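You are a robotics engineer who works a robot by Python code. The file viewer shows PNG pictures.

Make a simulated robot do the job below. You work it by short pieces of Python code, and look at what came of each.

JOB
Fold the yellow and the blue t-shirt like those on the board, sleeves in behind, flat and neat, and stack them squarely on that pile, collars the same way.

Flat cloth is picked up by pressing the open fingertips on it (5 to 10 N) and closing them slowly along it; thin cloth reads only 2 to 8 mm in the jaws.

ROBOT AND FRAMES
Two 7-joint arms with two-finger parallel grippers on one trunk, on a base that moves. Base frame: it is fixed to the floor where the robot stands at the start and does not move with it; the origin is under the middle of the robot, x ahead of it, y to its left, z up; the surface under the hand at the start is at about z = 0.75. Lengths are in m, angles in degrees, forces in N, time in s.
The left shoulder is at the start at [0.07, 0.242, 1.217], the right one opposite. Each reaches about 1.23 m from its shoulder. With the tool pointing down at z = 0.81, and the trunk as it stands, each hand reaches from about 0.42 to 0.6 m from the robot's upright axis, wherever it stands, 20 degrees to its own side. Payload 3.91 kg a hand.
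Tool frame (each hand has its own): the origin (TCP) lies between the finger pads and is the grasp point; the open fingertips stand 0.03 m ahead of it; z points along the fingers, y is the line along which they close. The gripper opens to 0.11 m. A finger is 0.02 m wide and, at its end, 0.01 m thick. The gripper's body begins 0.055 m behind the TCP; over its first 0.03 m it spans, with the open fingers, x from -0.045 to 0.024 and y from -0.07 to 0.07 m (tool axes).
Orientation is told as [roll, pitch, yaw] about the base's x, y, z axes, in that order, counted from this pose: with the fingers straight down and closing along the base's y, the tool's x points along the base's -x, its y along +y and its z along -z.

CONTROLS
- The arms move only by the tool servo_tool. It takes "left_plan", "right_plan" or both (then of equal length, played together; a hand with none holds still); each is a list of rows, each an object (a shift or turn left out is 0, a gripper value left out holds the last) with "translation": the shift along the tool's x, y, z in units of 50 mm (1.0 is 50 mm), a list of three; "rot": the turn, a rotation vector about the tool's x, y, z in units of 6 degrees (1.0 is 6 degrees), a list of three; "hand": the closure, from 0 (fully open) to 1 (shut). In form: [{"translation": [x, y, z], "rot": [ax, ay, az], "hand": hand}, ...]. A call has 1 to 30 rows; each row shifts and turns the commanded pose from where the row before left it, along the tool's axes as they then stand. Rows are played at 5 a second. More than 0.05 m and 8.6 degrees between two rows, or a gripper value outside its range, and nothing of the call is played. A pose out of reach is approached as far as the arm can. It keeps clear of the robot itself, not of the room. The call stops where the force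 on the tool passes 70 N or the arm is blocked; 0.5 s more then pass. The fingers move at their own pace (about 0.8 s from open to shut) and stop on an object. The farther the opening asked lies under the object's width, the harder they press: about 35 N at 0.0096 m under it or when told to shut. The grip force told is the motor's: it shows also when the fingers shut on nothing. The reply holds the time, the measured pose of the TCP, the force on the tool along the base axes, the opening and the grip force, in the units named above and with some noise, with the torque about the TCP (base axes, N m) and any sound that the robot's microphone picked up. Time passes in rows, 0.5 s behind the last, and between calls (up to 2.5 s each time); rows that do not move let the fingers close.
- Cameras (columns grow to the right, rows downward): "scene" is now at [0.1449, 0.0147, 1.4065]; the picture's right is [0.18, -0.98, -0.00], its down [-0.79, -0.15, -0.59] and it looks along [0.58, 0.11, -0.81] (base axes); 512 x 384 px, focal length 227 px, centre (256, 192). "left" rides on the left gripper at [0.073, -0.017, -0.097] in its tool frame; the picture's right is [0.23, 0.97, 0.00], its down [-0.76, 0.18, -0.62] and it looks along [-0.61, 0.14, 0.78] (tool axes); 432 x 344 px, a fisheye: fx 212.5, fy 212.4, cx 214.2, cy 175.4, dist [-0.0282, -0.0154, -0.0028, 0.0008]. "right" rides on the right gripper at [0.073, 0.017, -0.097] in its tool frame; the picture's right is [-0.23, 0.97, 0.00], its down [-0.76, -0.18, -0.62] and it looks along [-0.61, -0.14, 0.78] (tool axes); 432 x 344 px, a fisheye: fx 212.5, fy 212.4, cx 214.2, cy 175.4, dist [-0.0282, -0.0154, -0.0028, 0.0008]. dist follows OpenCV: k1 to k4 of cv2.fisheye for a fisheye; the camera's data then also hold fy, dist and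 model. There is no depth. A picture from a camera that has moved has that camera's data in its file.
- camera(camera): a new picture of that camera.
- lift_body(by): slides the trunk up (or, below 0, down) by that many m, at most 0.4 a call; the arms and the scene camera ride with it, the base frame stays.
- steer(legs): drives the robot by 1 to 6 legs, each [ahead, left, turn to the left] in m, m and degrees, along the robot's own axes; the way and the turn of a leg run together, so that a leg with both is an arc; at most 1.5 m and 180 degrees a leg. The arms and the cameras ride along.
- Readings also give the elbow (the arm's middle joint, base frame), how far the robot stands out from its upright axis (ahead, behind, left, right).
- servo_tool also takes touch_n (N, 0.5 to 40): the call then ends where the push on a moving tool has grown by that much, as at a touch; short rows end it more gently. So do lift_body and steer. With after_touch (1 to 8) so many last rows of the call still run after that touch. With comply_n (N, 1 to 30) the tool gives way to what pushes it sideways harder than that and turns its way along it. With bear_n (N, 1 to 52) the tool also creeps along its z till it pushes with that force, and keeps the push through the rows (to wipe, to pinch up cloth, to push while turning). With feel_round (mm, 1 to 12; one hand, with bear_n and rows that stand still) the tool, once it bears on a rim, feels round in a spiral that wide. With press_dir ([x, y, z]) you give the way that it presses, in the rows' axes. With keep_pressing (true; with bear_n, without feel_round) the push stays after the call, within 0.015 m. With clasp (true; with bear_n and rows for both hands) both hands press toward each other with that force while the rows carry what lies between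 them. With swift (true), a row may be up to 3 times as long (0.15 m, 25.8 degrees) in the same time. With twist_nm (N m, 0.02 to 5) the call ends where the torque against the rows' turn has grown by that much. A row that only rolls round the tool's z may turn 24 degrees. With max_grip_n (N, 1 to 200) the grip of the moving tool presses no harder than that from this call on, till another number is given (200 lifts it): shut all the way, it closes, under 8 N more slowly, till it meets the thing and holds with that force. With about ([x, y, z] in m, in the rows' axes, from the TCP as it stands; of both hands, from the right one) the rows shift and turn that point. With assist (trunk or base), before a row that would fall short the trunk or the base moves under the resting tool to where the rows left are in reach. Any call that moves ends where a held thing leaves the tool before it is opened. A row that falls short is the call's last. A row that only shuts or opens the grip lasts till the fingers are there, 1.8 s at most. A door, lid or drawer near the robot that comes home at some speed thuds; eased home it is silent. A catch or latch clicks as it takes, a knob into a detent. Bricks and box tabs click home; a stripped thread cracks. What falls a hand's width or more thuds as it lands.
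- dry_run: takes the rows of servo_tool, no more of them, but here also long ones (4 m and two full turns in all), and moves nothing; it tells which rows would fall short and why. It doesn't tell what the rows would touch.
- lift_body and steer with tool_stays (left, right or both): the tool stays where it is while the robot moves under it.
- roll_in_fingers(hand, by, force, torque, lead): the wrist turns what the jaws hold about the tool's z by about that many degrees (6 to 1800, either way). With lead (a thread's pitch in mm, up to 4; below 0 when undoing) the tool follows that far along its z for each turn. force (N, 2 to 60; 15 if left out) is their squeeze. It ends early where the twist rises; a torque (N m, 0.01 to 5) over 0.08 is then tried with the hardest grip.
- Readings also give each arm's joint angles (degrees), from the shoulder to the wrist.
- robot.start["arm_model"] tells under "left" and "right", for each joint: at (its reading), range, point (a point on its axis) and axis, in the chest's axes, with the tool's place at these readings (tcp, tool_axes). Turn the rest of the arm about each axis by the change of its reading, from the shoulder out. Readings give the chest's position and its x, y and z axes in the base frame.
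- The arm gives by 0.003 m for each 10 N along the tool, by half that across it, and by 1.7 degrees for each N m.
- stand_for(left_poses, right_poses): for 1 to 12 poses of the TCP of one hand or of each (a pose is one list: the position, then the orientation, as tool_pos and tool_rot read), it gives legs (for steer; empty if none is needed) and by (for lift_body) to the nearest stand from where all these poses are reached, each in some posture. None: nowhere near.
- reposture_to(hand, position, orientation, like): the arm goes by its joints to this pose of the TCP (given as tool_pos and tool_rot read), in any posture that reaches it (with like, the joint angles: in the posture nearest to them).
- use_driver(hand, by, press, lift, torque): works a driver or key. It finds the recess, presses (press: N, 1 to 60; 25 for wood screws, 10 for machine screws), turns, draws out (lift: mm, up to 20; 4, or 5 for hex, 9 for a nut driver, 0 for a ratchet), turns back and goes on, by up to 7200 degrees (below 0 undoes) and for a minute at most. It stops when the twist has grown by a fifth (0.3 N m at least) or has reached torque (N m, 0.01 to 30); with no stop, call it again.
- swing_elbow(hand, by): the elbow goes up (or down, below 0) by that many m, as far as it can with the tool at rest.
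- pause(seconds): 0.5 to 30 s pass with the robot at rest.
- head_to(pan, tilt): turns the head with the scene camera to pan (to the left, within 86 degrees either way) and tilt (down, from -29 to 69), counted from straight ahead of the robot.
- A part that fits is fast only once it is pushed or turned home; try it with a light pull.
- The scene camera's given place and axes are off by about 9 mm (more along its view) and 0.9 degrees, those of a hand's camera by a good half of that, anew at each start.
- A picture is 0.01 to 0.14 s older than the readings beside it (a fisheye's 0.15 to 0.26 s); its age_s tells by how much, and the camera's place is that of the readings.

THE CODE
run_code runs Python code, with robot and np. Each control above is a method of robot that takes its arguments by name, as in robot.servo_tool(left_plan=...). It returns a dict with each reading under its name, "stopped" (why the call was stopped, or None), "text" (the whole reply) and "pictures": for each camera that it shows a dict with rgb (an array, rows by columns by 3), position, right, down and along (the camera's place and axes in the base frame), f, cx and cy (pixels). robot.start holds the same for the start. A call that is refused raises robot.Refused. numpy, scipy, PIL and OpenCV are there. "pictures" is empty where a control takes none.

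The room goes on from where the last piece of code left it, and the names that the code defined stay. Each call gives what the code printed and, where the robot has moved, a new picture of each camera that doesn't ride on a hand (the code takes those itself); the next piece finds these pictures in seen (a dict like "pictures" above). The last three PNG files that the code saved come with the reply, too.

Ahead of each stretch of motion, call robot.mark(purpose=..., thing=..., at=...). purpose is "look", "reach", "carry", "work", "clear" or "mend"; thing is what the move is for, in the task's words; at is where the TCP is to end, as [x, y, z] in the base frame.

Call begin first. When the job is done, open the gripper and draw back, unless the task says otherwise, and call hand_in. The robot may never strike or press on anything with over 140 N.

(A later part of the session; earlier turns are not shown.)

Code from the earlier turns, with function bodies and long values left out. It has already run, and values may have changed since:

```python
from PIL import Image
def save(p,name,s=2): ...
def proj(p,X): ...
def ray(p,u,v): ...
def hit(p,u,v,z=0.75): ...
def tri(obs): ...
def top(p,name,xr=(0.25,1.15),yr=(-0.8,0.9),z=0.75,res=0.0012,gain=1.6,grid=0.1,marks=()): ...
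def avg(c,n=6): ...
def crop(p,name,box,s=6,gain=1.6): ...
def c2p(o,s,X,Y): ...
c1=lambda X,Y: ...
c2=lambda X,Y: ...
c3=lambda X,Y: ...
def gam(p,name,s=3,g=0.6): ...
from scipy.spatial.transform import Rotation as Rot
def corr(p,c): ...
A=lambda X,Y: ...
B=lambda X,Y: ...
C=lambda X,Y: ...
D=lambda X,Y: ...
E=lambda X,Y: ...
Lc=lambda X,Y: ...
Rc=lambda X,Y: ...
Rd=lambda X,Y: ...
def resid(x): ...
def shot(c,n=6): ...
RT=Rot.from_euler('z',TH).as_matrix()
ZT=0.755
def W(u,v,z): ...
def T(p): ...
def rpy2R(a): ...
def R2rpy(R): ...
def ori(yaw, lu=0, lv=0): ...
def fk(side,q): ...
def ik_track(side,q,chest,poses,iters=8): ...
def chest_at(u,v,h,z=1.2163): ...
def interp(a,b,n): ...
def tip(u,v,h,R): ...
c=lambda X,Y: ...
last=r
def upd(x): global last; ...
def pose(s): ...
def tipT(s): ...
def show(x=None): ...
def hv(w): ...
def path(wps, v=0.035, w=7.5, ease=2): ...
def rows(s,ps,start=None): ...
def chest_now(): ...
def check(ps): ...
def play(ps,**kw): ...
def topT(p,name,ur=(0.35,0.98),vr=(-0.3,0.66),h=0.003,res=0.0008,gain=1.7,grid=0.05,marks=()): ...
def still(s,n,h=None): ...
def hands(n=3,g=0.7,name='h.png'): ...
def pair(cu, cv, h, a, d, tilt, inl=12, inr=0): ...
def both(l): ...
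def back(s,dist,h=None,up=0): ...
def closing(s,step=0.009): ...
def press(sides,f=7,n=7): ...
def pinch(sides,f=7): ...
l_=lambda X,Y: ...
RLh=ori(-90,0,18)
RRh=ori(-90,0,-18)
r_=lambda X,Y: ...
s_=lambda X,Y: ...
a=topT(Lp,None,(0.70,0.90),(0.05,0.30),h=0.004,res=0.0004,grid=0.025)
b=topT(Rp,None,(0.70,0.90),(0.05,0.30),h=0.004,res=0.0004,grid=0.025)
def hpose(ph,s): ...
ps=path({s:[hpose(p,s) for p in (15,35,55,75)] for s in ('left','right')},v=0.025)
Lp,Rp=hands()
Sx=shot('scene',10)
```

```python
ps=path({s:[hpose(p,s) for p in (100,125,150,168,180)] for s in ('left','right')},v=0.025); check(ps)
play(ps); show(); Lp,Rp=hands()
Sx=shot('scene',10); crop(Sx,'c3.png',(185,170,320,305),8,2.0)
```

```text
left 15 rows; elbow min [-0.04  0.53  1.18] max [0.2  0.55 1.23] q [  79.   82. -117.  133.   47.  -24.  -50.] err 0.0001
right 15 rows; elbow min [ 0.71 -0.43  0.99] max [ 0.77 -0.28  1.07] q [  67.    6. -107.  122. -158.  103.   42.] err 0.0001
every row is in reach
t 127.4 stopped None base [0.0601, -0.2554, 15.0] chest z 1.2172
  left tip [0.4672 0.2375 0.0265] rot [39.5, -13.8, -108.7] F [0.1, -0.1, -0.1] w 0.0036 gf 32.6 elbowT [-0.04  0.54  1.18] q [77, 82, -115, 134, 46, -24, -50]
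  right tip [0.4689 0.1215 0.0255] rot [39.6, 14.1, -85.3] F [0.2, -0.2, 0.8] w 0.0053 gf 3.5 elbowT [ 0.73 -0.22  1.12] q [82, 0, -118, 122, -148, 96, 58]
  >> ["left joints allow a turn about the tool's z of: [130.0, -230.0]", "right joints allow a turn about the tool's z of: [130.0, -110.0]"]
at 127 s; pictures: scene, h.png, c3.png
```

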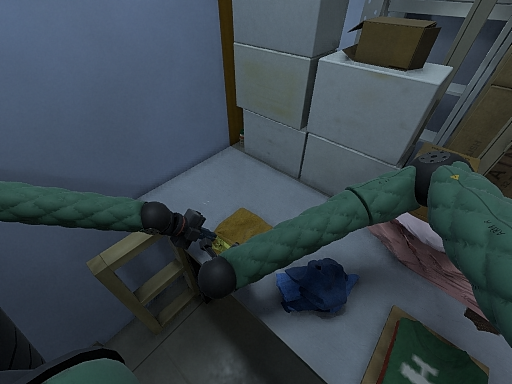

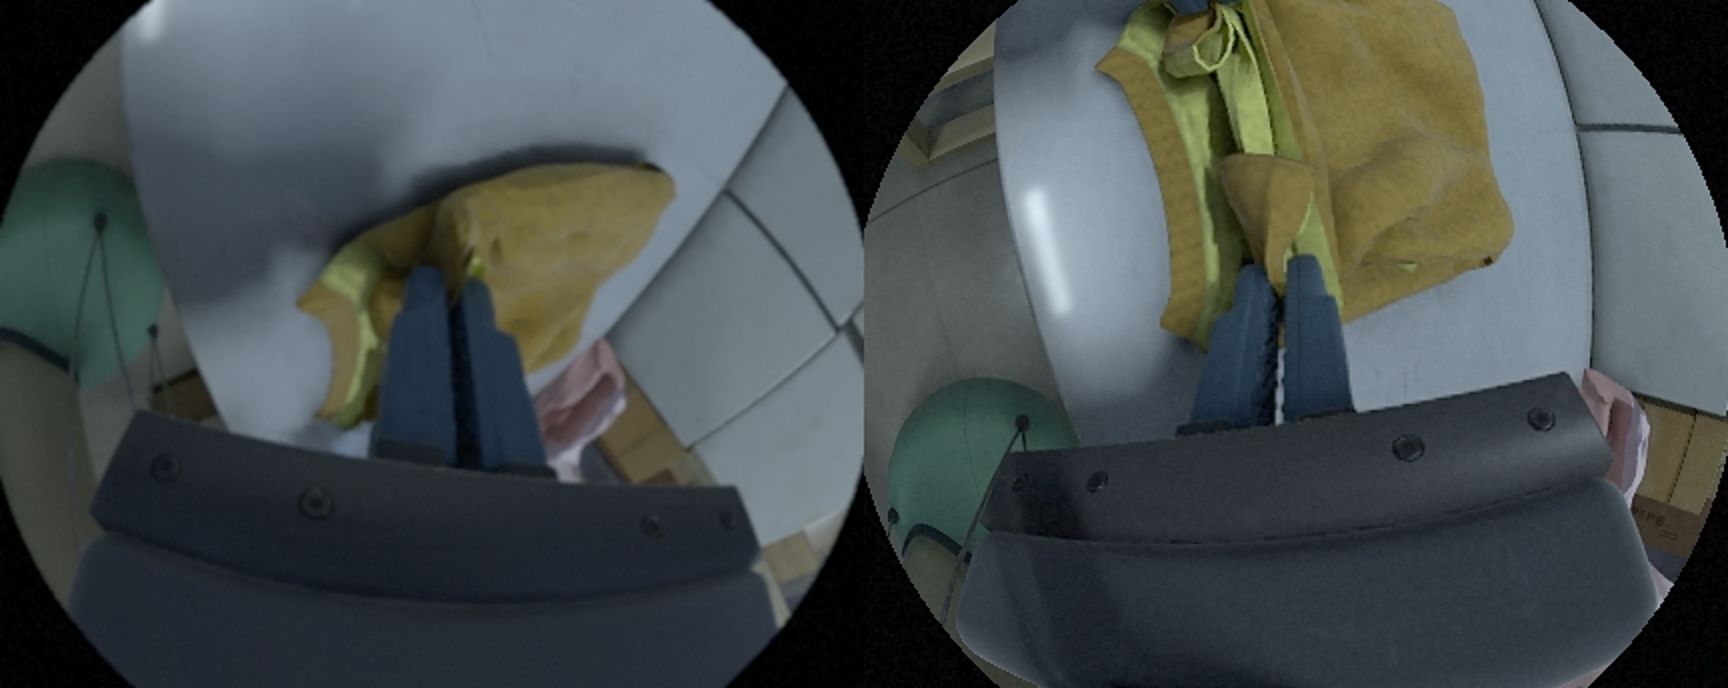

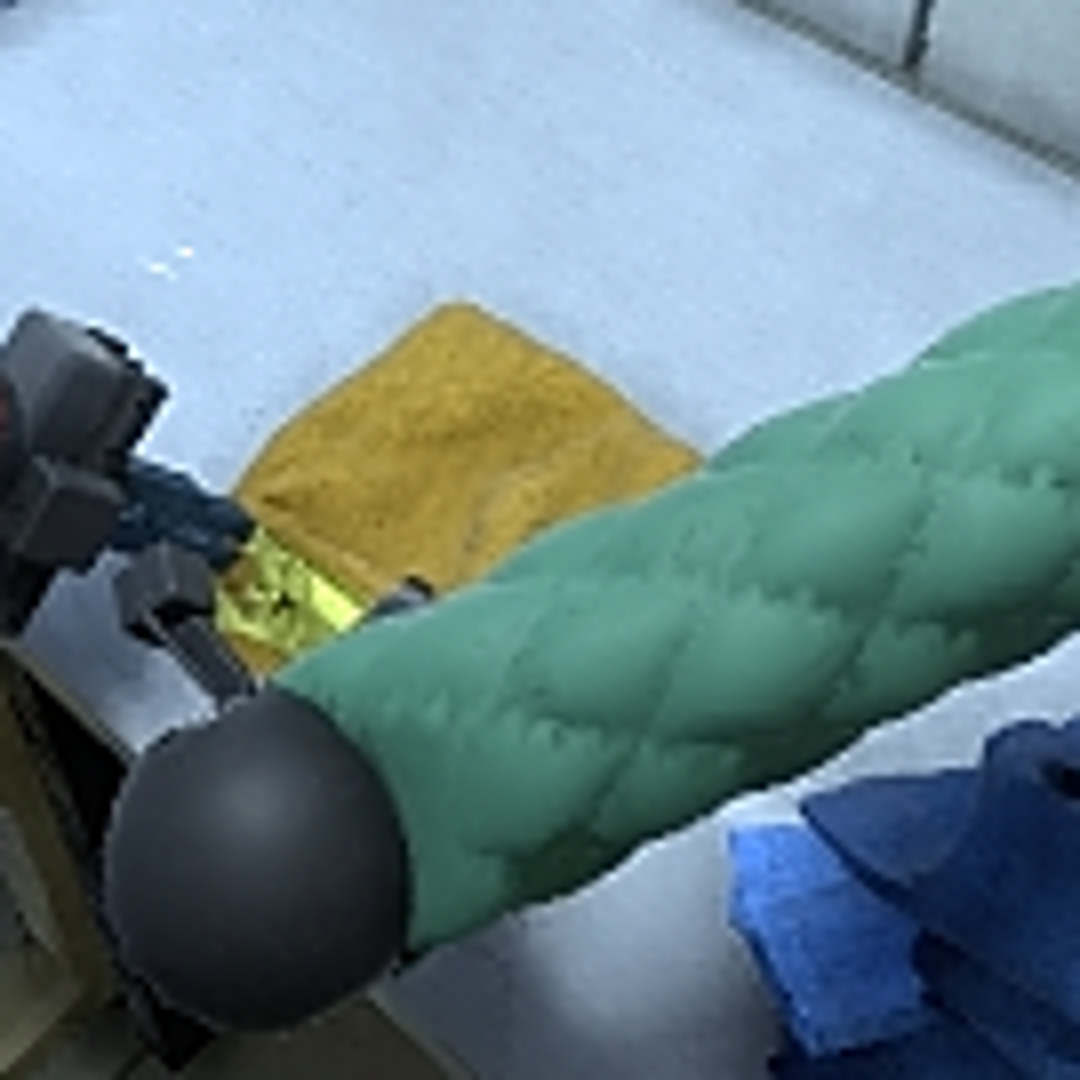

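```python
def hp(s,u,h,t,v=None,o=None):
    Rt_=RT@Rot.from_euler('y',t,degrees=True).as_matrix()@RT.T
    x=tip(u,v if v is not None else {'left':.236,'right':.121}[s],h,Rt_@{'left':RLh,'right':RRh}[s])
    return x if o is None else (*x,o)
o=hv(0.03)
robot.mark(purpose='clear',thing='the hem of the folded yellow t-shirt',at=hp('left',.41,.09,10)[0].tolist())
play({s:[hp(s,.467,.031,-38,o=o)]*2 for s in ('left','right')})
ps=path({s:[hp(s,.464,.031,-15),hp(s,.456,.03,5),hp(s,.43,.029,10),hp(s,.405,.031,10),hp(s,.41,.08,8),hp(s,.50,.11,3),hp(s,.60,.085,0,o=hv(.045))] for s in ('left','right')},v=[.01,.01,.012,.012,.025,.035,.035]); check(ps)
play(ps); show(); Lp,Rp=hands()
Sx=shot('scene',10); crop(Sx,'c3.png',(185,170,320,305),8,2.0)
a=topT(Lp,None,(0.38,0.72),(0.04,0.32),h=0.015,res=0.0005,grid=0.025);b=topT(Rp,None,(0.38,0.72),(0.04,0.32),h=0.015,res=0.0005,grid=0.025);c=topT(Sx,None,(0.38,0.72),(0.04,0.32),h=0.015,res=0.0005,grid=0.025); Image.fromarray(np.hstack([a,b,c])).save('t2.png')
```

```text
left 20 rows; elbow min [-0.03  0.54  1.18] max [0.19 0.55 1.22] q [  91.   58. -111.  113.   99.  -63.  -63.] err 0.0002
right 20 rows; elbow min [ 0.73 -0.41  1.06] max [ 0.77 -0.22  1.15] q [  82.   22. -101.  113. -111.   64.   28.] err 0.0002
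every row is in reach
t 133.5 stopped None base [0.0602, -0.2554, 15.0] chest z 1.2164
  left tip [0.5996 0.2357 0.0854] rot [-0.1, -18.1, -97.0] F [0.3, 0.3, -0.1] w 0.0436 gf 0.1 elbowT [0.18 0.54 1.22] q [93, 59, -112, 115, 99, -62, -62]
  right tip [0.6009 0.1207 0.0843] rot [-0.1, 18.2, -96.8] F [0.3, -0.4, 0.4] w 0.0436 gf 0.0 elbowT [ 0.78 -0.41  1.14] q [82, 22, -100, 115, -112, 65, 29]
  >> ["left joints allow a turn about the tool's z of: [110.0, -240.0]", "right joints allow a turn about the tool's z of: [180.0, -210.0]"]
at 133 s; pictures: scene, h.png, c3.png, t2.png
```

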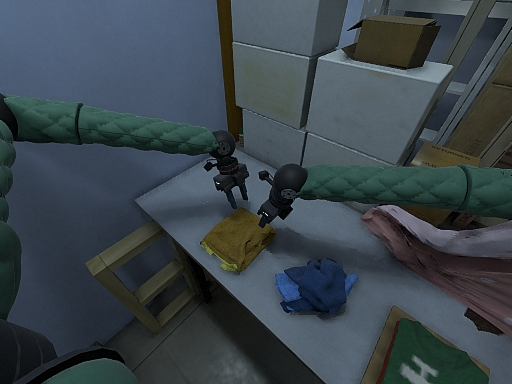

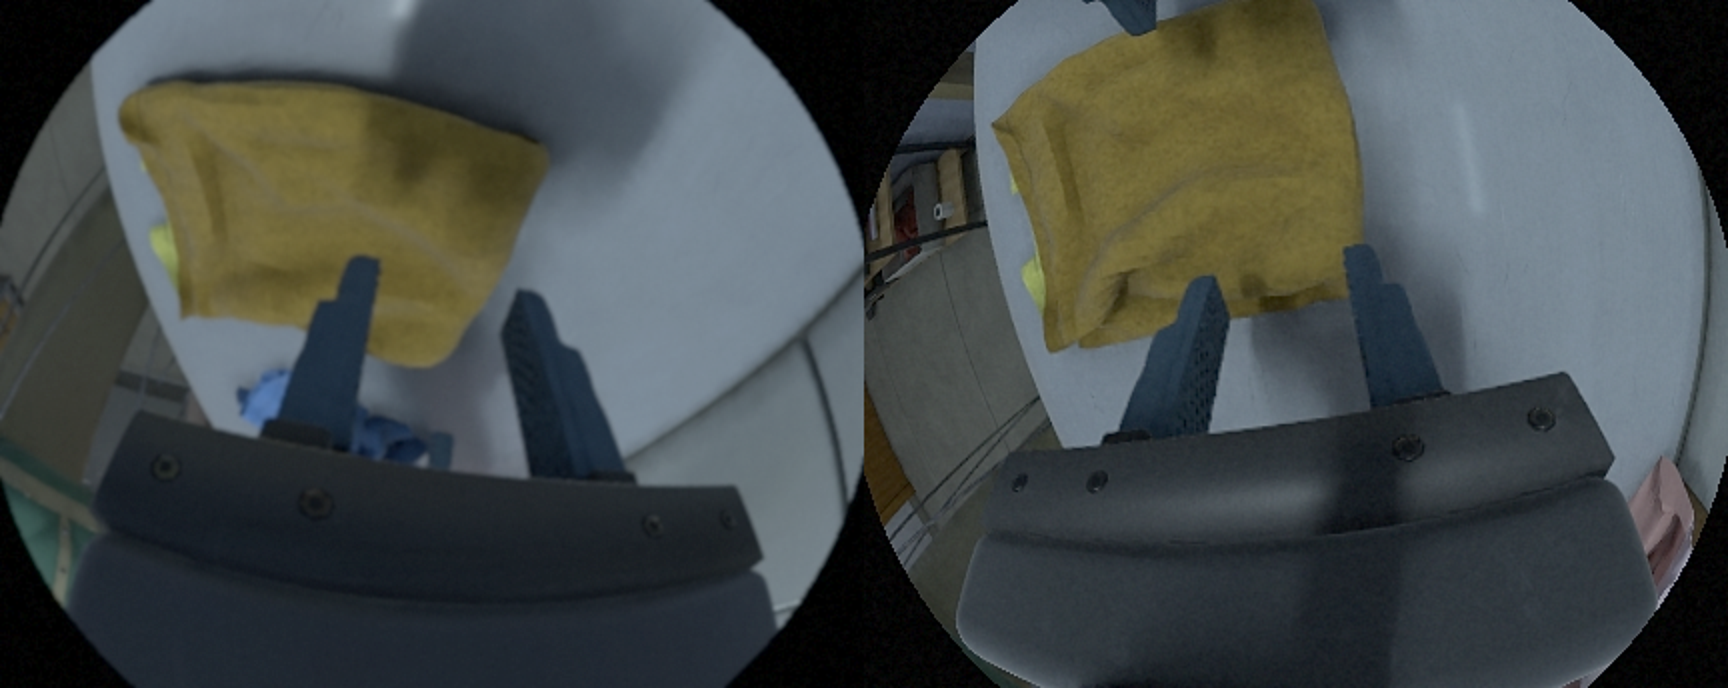

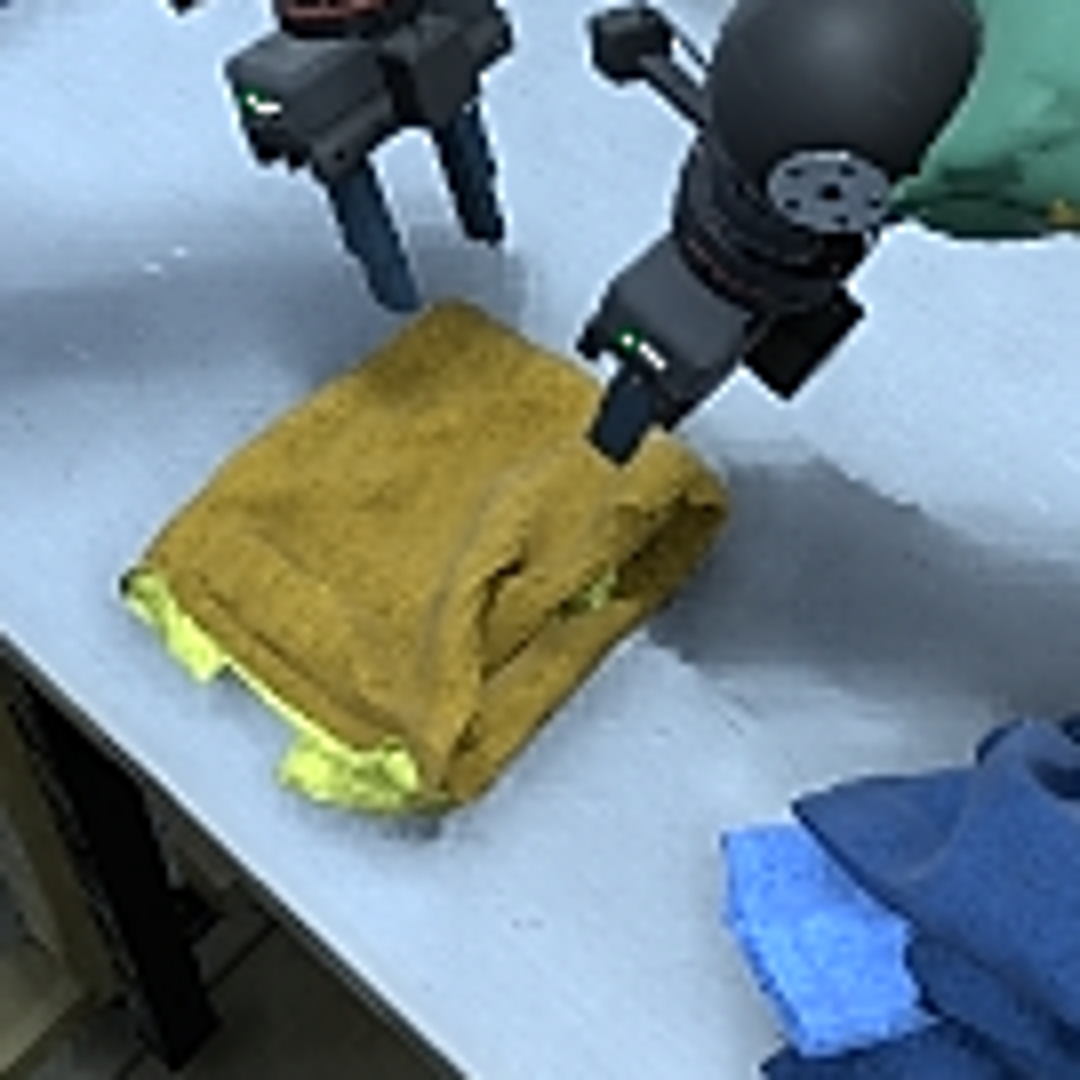

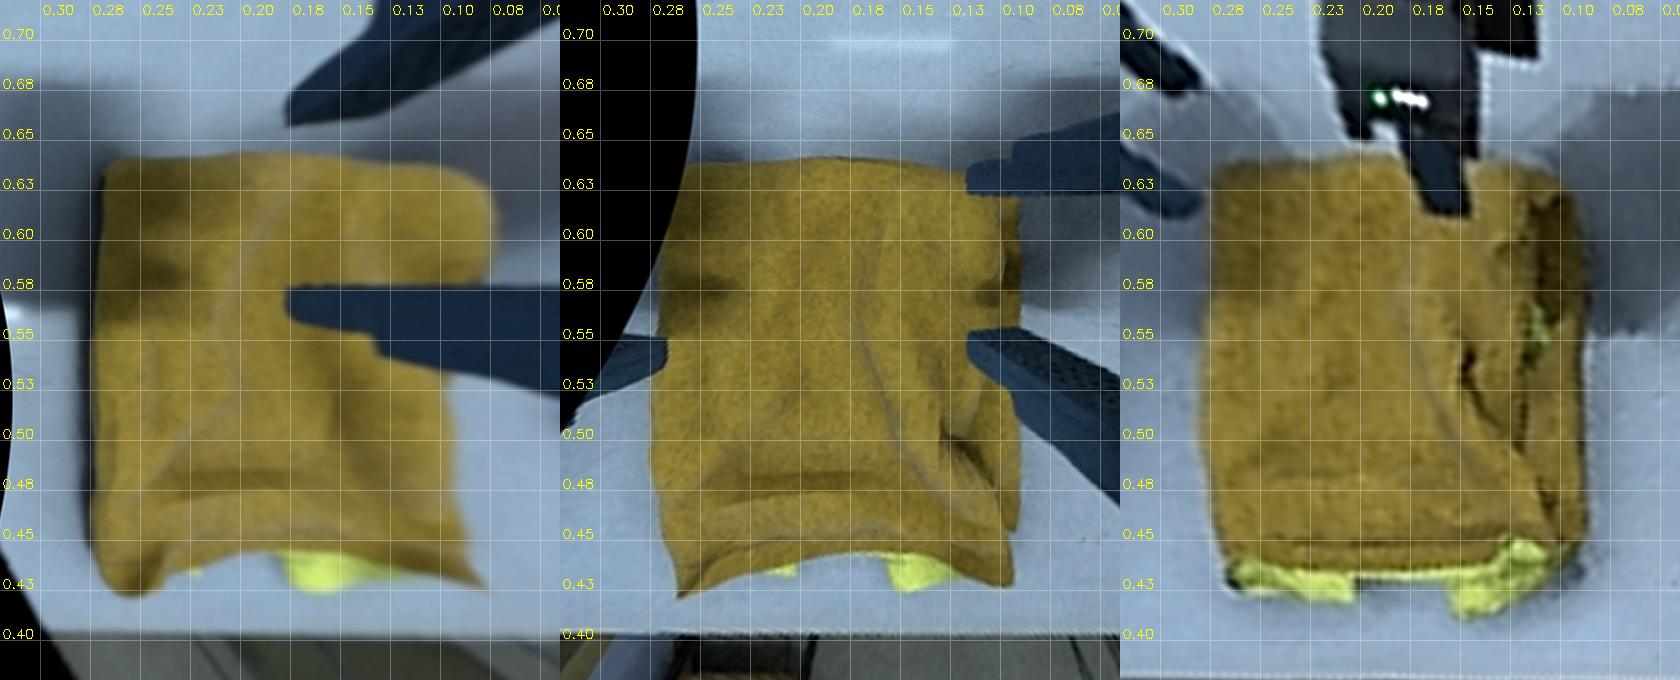

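```python
robot.mark(purpose='reach',thing='the folded end of the yellow t-shirt',at=hp('left',.623,0,0)[0].tolist())
play(path({'left':[hp('left',.622,.045,0,.24),hp('left',.624,.007,0,.24)],'right':[hp('right',.619,.045,0,.125),hp('right',.621,.007,0,.125)]},v=0.015,ease=1))
press(['left','right']); hands(name='h0.png')
robot.mark(purpose='work',thing='pinch the folded end of the yellow t-shirt',at=pose('left')[0].tolist())
pinch(['left','right']); Lp,Rp=hands()
Sx=shot('scene',10); crop(Sx,'c3.png',(185,170,320,305),8,2.0)
```

```text
t 136.9 stopped None base [0.0602, -0.2554, 15.0] chest z 1.2155
  left tip [0.6249 0.2393 0.0055] rot [0.0, -17.7, -97.0] F [0.2, 2.0, 6.0] w 0.0436 gf 0.1 elbowT [0.22 0.52 1.18] q [87, 55, -113, 108, 97, -57, -64]
  right tip [0.6201 0.1254 0.0067] rot [-0.5, 18.1, -97.3] F [0.7, -1.4, 6.6] w 0.0432 gf 0.0 elbowT [ 0.77 -0.41  1.1 ] q [78, 21, -104, 109, -115, 60, 26]
  >> ["left joints allow a turn about the tool's z of: [100.0, -240.0]", "right joints allow a turn about the tool's z of: [190.0, -220.0]"]
t 139.3 stopped None base [0.0602, -0.2554, 15.0] chest z 1.2155
  left tip [0.625  0.2391 0.0063] rot [-0.1, -17.9, -96.7] F [-1.6, 0.2, 7.9] w 0.0079 gf 23.9 elbowT [0.22 0.52 1.18] q [87, 55, -113, 108, 97, -57, -64]
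  right tip [0.6195 0.1266 0.0069] rot [-0.3, 18.2, -97.2] F [-0.2, 0.6, 7.8] w 0.0066 gf 24.9 elbowT [ 0.77 -0.41  1.1 ] q [78, 21, -104, 109, -116, 60, 26]
  >> ["left joints allow a turn about the tool's z of: [100.0, -240.0]", "right joints allow a turn about the tool's z of: [190.0, -220.0]"]
at 140 s; pictures: scene, h0.png, h.png, c3.png
```

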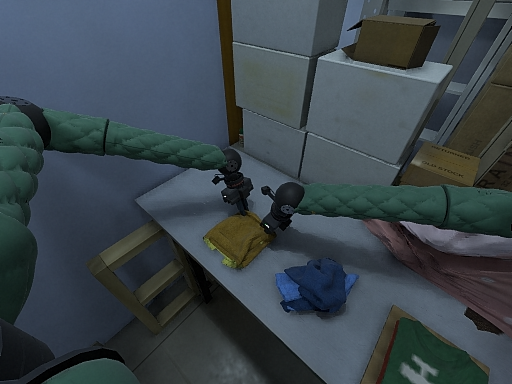

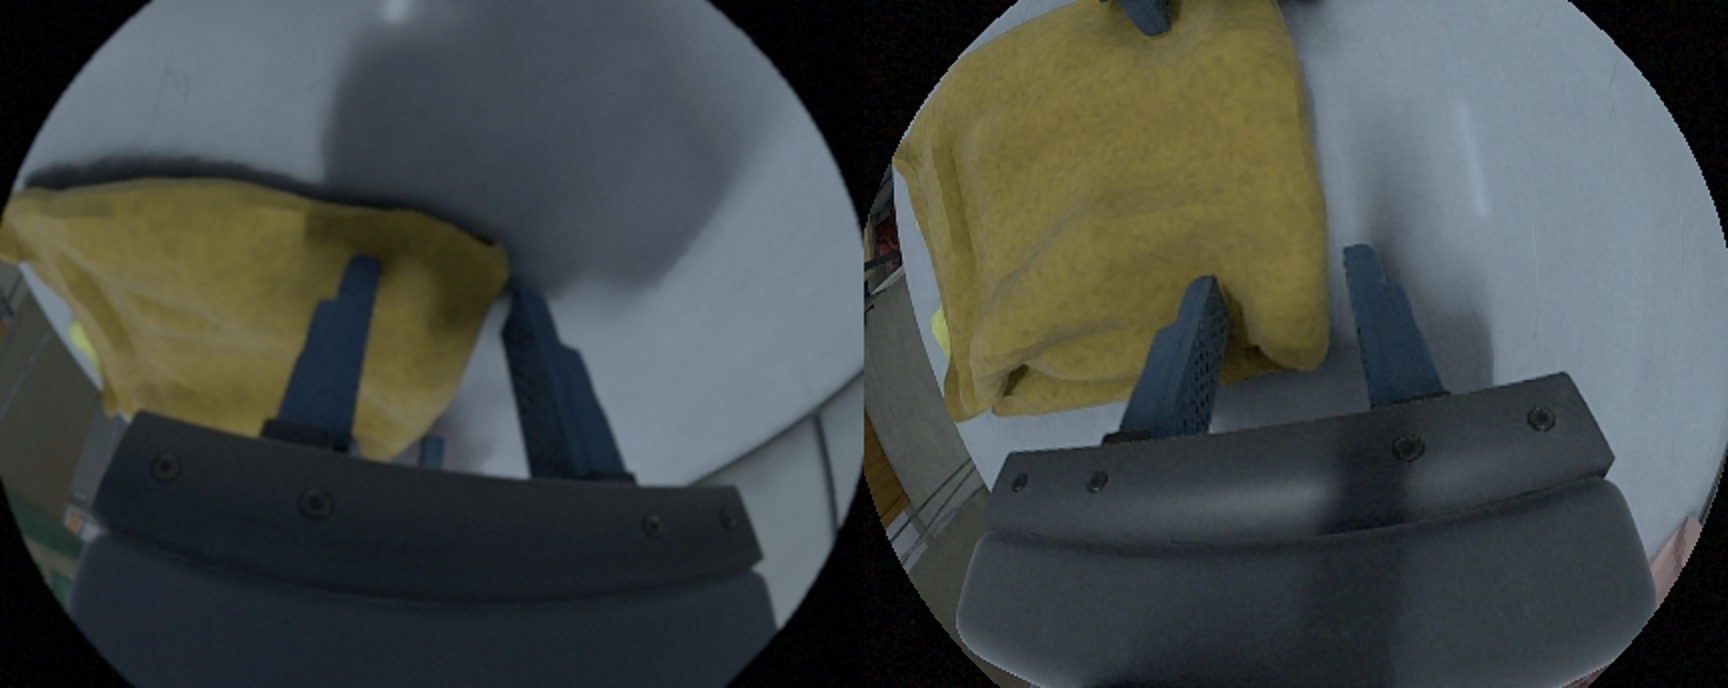

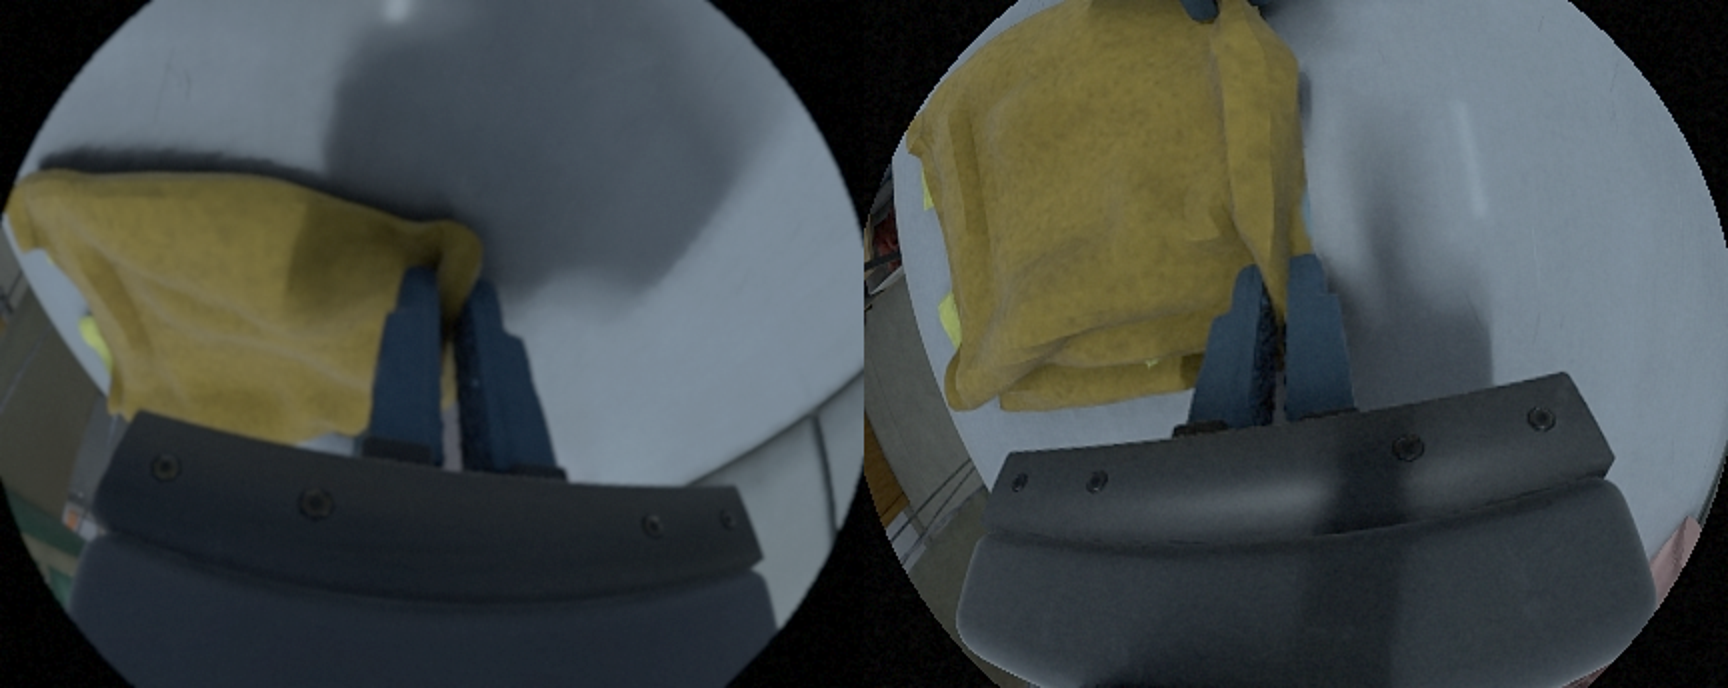

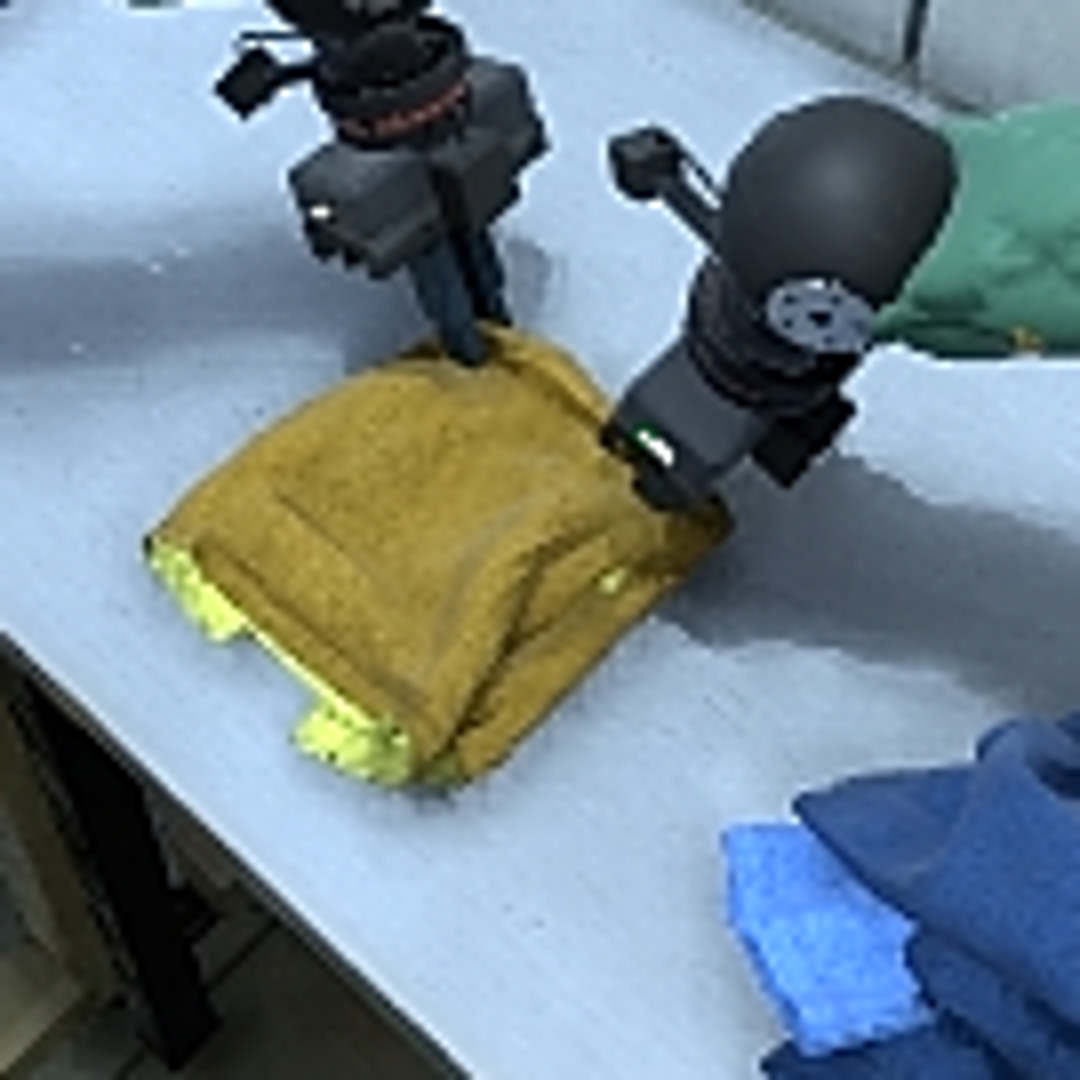

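```python
robot.mark(purpose='carry',thing='the folded yellow t-shirt to the pile',at=W(0.44,-0.34,0.83).tolist())
ps=path({'left':[hp('left',.618,.08,0,.24),hp('left',.595,.19,0,.235),hp('left',.575,.285,0,.215)],'right':[hp('right',.614,.08,0,.126),hp('right',.593,.19,0,.121),hp('right',.575,.285,0,.101)]},v=0.025); check(ps)
play(ps); show(); Lp,Rp=hands()
Sx=shot('scene',10); crop(Sx,'c3.png',(185,130,330,285),7,2.0)
```

```text
left 14 rows; elbow min [0.15 0.52 1.18] max [0.22 0.54 1.28] q [ 106.   62. -105.  120.  111.  -76.  -57.] err 0.0002
right 14 rows; elbow min [ 0.77 -0.42  1.1 ] max [ 0.78 -0.4   1.26] q [ 94.  24. -90. 121. -95.  73.  30.] err 0.0002
every row is in reach
t 142.7 stopped None base [0.0602, -0.2554, 15.0] chest z 1.2164
  left tip [0.5726 0.2152 0.2821] rot [0.1, -18.0, -97.1] F [0.2, -0.3, -0.6] w 0.0076 gf 21.8 elbowT [0.14 0.54 1.28] q [106, 63, -104, 122, 110, -76, -57]
  right tip [0.5745 0.1015 0.2819] rot [0.5, 17.9, -97.1] F [0.4, 0.1, -0.1] w 0.0063 gf 23.6 elbowT [ 0.79 -0.42  1.26] q [94, 24, -90, 122, -96, 74, 32]
  >> ["left joints allow a turn about the tool's z of: [110.0, -240.0]", "right joints allow a turn about the tool's z of: [140.0, -200.0]"]
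at 144 s; pictures: scene, h.png, c3.png
```

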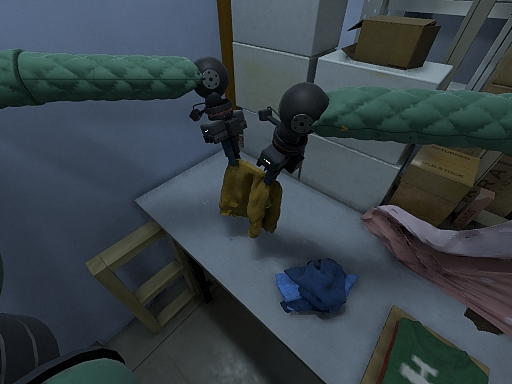

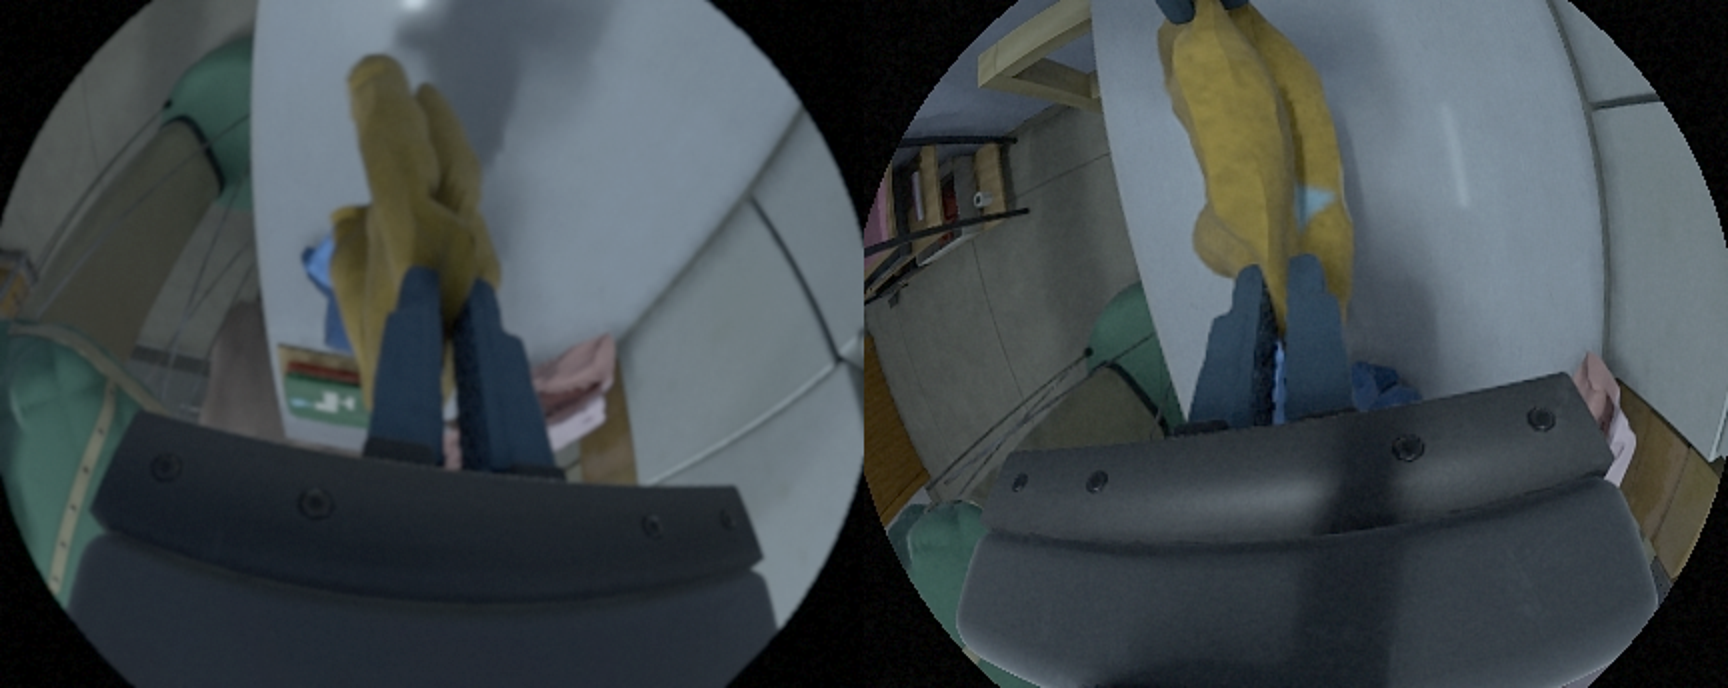

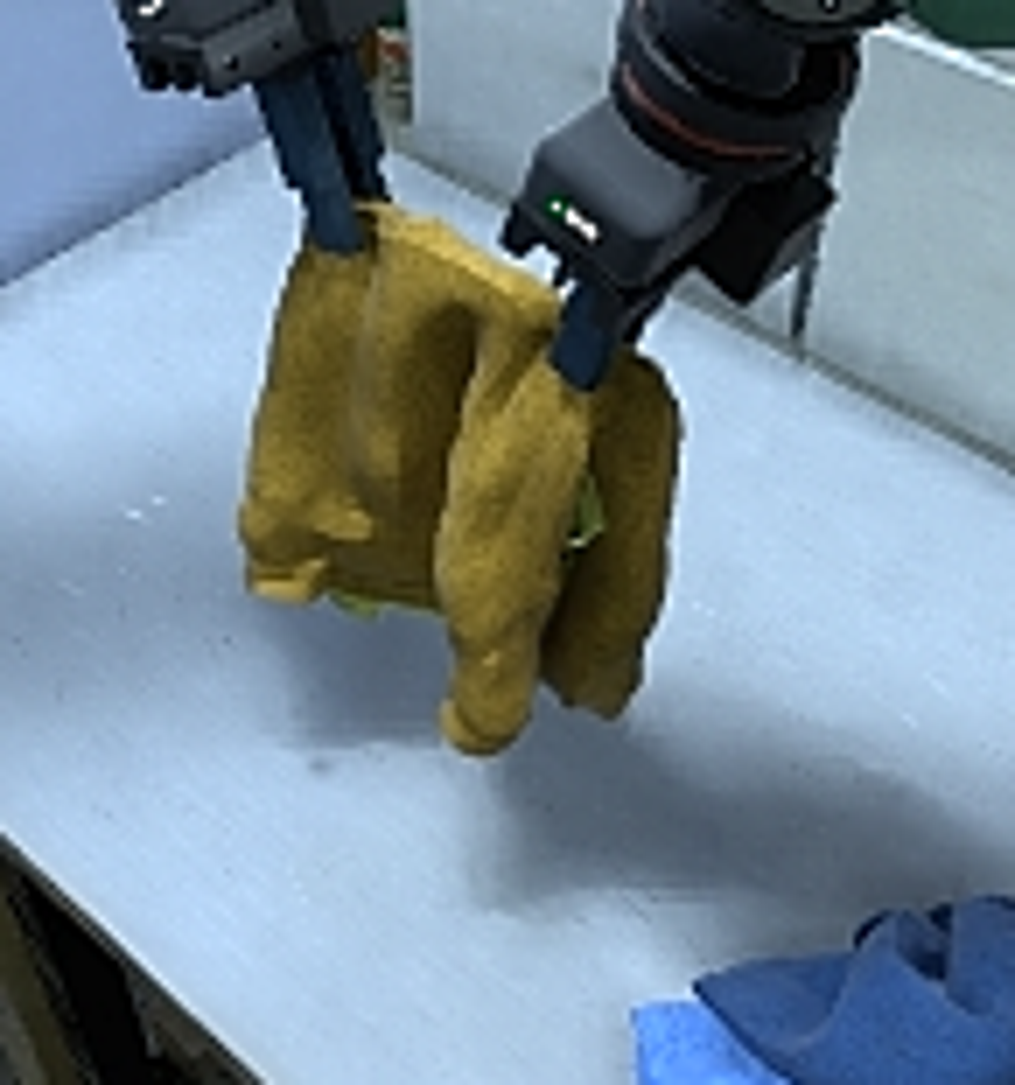

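```python
def leg_to(u,v,h):
    x,y,h0=last['robot x, y, heading']; d=W(u,v,0)[:2]-[x,y]; turn=h-7-h0; a=np.radians(h0+turn/2)
    k=1 if abs(turn)<1 else np.radians(turn/2)/np.sin(np.radians(turn/2))
    return [float(k*(d[0]*np.cos(a)+d[1]*np.sin(a))),float(k*(-d[0]*np.sin(a)+d[1]*np.cos(a))),float(turn)]
lg=leg_to(-0.02,-0.30,0); print(lg)
upd(robot.steer(legs=[lg])); show()
upd(robot.head_to(pan=-5,tilt=50))
def hq(s,u,h,t,vc=-0.402,d=0.118,o=None): return hp(s,u,h,t,vc+(d/2 if s=='left' else -d/2),o)
ps=path({s:[hq(s,.655,.265,0)] for s in ('left','right')},v=0.025); check(ps)
```

```text
[-0.11984767748430619, -0.03189032225716506, -22.0]
t 146.0 stopped None base [-0.0551, -0.2957, -7.1] chest z 1.2165
  left tip [ 0.6018 -0.0568  0.2821] rot [0.1, -18.0, -119.3] F [0.3, -0.5, -0.4] w 0.0073 gf 20.8 elbowT [0.32 0.41 1.28] q [106, 63, -104, 122, 110, -76, -56]
  right tip [ 0.5603 -0.1629  0.2818] rot [0.5, 17.9, -119.1] F [0.4, 0.2, 0.2] w 0.0063 gf 24.0 elbowT [ 0.56 -0.73  1.25] q [94, 24, -90, 122, -96, 74, 32]
left 15 rows; elbow min [0.33 0.2  1.28] max [0.52 0.4  1.32] q [ 104.   32. -105.  112.  102.  -61.  -13.] err 0.0001
right 15 rows; elbow min [ 0.39 -0.96  1.22] max [ 0.55 -0.73  1.25] q [ 90.  54. -89. 117. -81.  75. -28.] err 0.0001
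every row is in reach
at 148 s; pictures: scene
```

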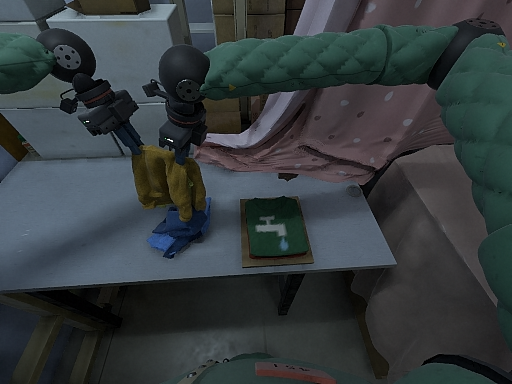

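```python
S3=shot('scene',16); topT(S3,'t1.png',(0.36,0.70),(-0.56,-0.25),h=0.038,res=0.0004,grid=0.025)
play(ps); show(); Lp,Rp=hands()
Sx=shot('scene',10); crop(Sx,'c3.png',(210,110,350,275),6,2.0)
```

```text
t 151.4 stopped None base [-0.055, -0.2955, -7.1] chest z 1.2162
  left tip [ 0.6545 -0.3451  0.2644] rot [0.3, -17.7, -97.3] F [0.2, -1.1, -0.8] w 0.0073 gf 21.2 elbowT [0.52 0.2  1.33] q [105, 32, -105, 114, 102, -61, -12]
  right tip [ 0.6546 -0.4632  0.2643] rot [-0.1, 18.2, -97.1] F [0.7, 1.4, 0.2] w 0.0063 gf 24.0 elbowT [ 0.39 -0.96  1.22] q [90, 54, -88, 119, -81, 75, -27]
  >> ["left joints allow a turn about the tool's z of: [160.0, -220.0]", "right joints allow a turn about the tool's z of: [200.0, -140.0]"]
at 152 s; pictures: scene, t1.png, h.png, c3.png
```

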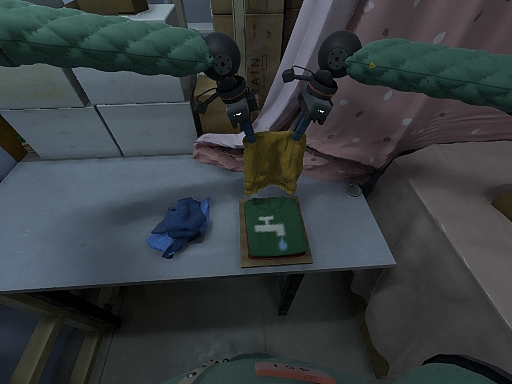

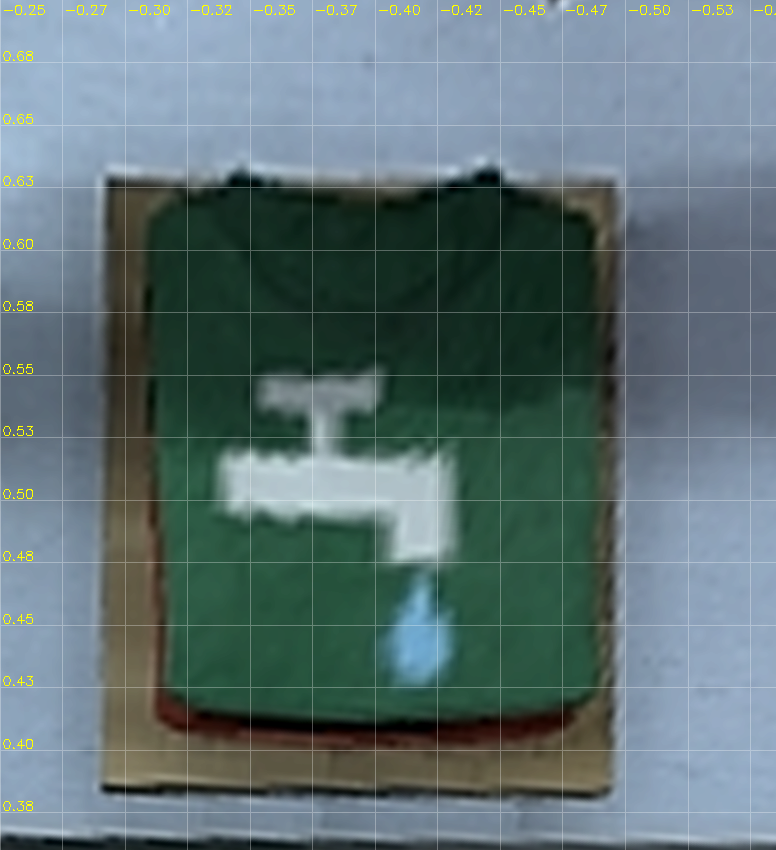

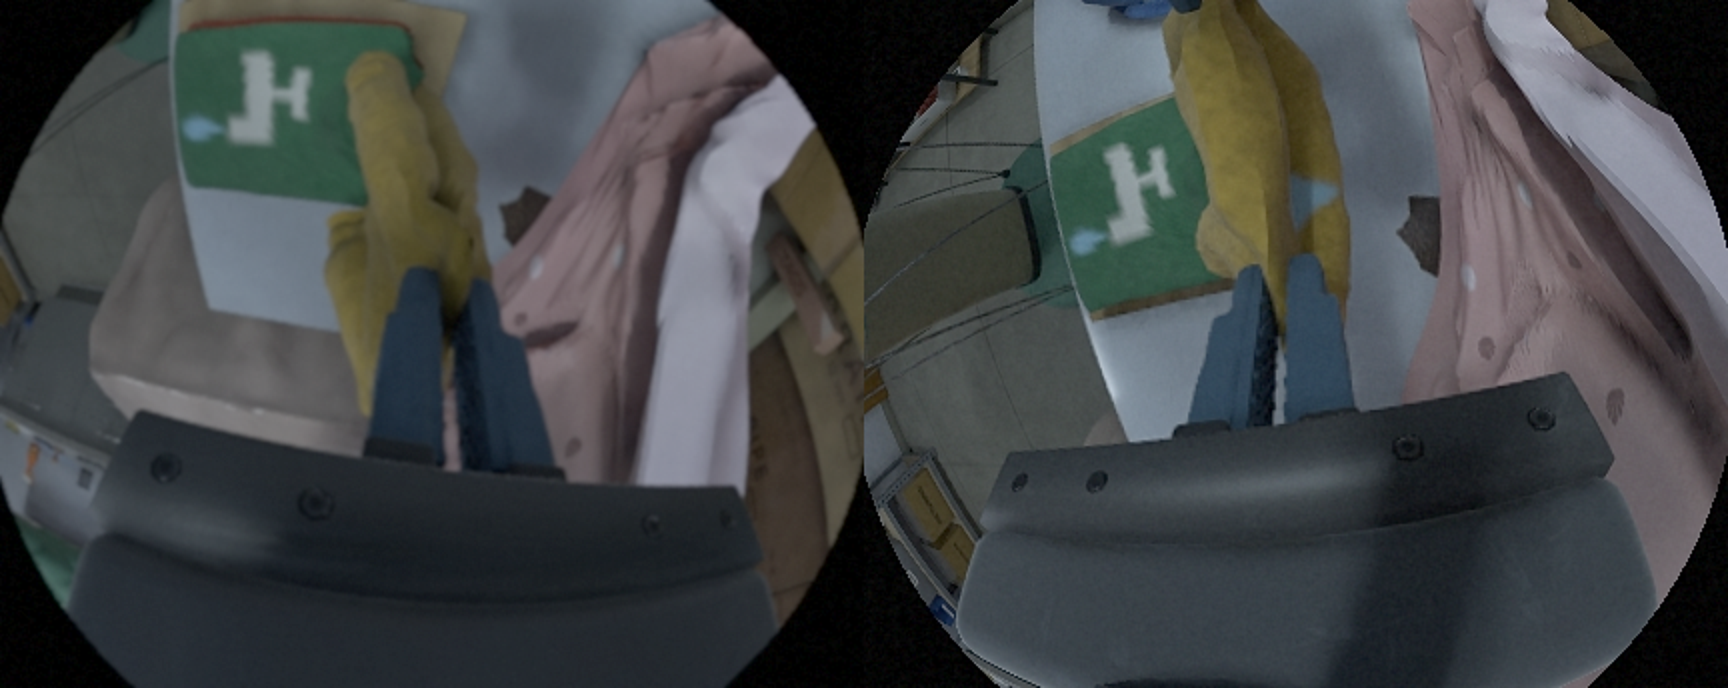

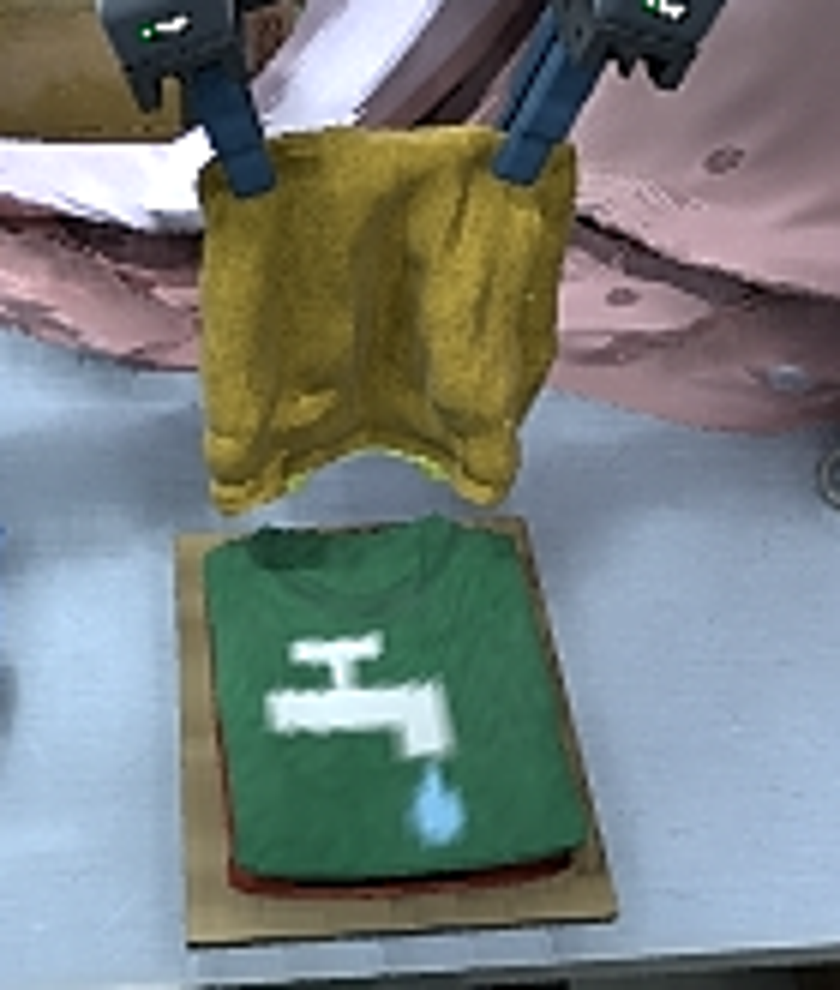

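```python
s_=lambda X,Y:(Sx,*c2p((210,110),6,X,Y)); l_=lambda X,Y:(Lp,*c2p((0,0),2,X,Y)); r_=lambda X,Y:(Rp,*c2p((0,0),2,X-864,Y))
for n,o in [('hemL',[s_(228,510),l_(365,60)]),('hemR',[s_(490,508),l_(340,212)]),('hemR2',[s_(490,508),r_(1203,215)]),('drop',[s_(437,815),l_(198,128),r_(1085,241)]),('tapL',[s_(270,708),l_(256,52),r_(1117,146)]),('handle',[s_(340,650),l_(300,93),r_(1162,172)]),('gNL',[s_(235,862),l_(178,33),r_(1053,158)]),('gNR',[s_(585,838),l_(190,184),r_(1090,310)])]:
    X,e=tri(o); print(n,(T(X)-[0,0,ZT]).round(3),e)
```

```text
hemL [ 0.596 -0.323  0.098] [array([-0.1,  0. ]), array([0. , 0.2])]
hemR [ 0.591 -0.463  0.09 ] [array([-0.5,  0.5]), array([0.3, 1.4])]
hemR2 [ 0.581 -0.446  0.108] [array([-4.5, -0.5]), array([-0.3,  9.3])]
drop [ 0.439 -0.418  0.042] [array([0.5, 0.3]), array([0.5, 0.5]), array([-0.4, -1.2])]
tapL [ 0.501 -0.34   0.048] [array([0.3, 0.5]), array([0.5, 1. ]), array([-0.3, -1.4])]
handle [ 0.538 -0.379  0.042] [array([0.1, 0.5]), array([-0.1,  1.3]), array([ 0.2, -1.2])]
gNL [ 0.421 -0.318  0.041] [array([0.8, 0.6]), array([0.7, 1. ]), array([-0.5, -2.1])]
gNR [ 0.421 -0.487  0.042] [array([0.3, 0.4]), array([0.8, 0.9]), array([-0.6, -1.2])]
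at 152 s; pictures: none, as the robot has not moved
```

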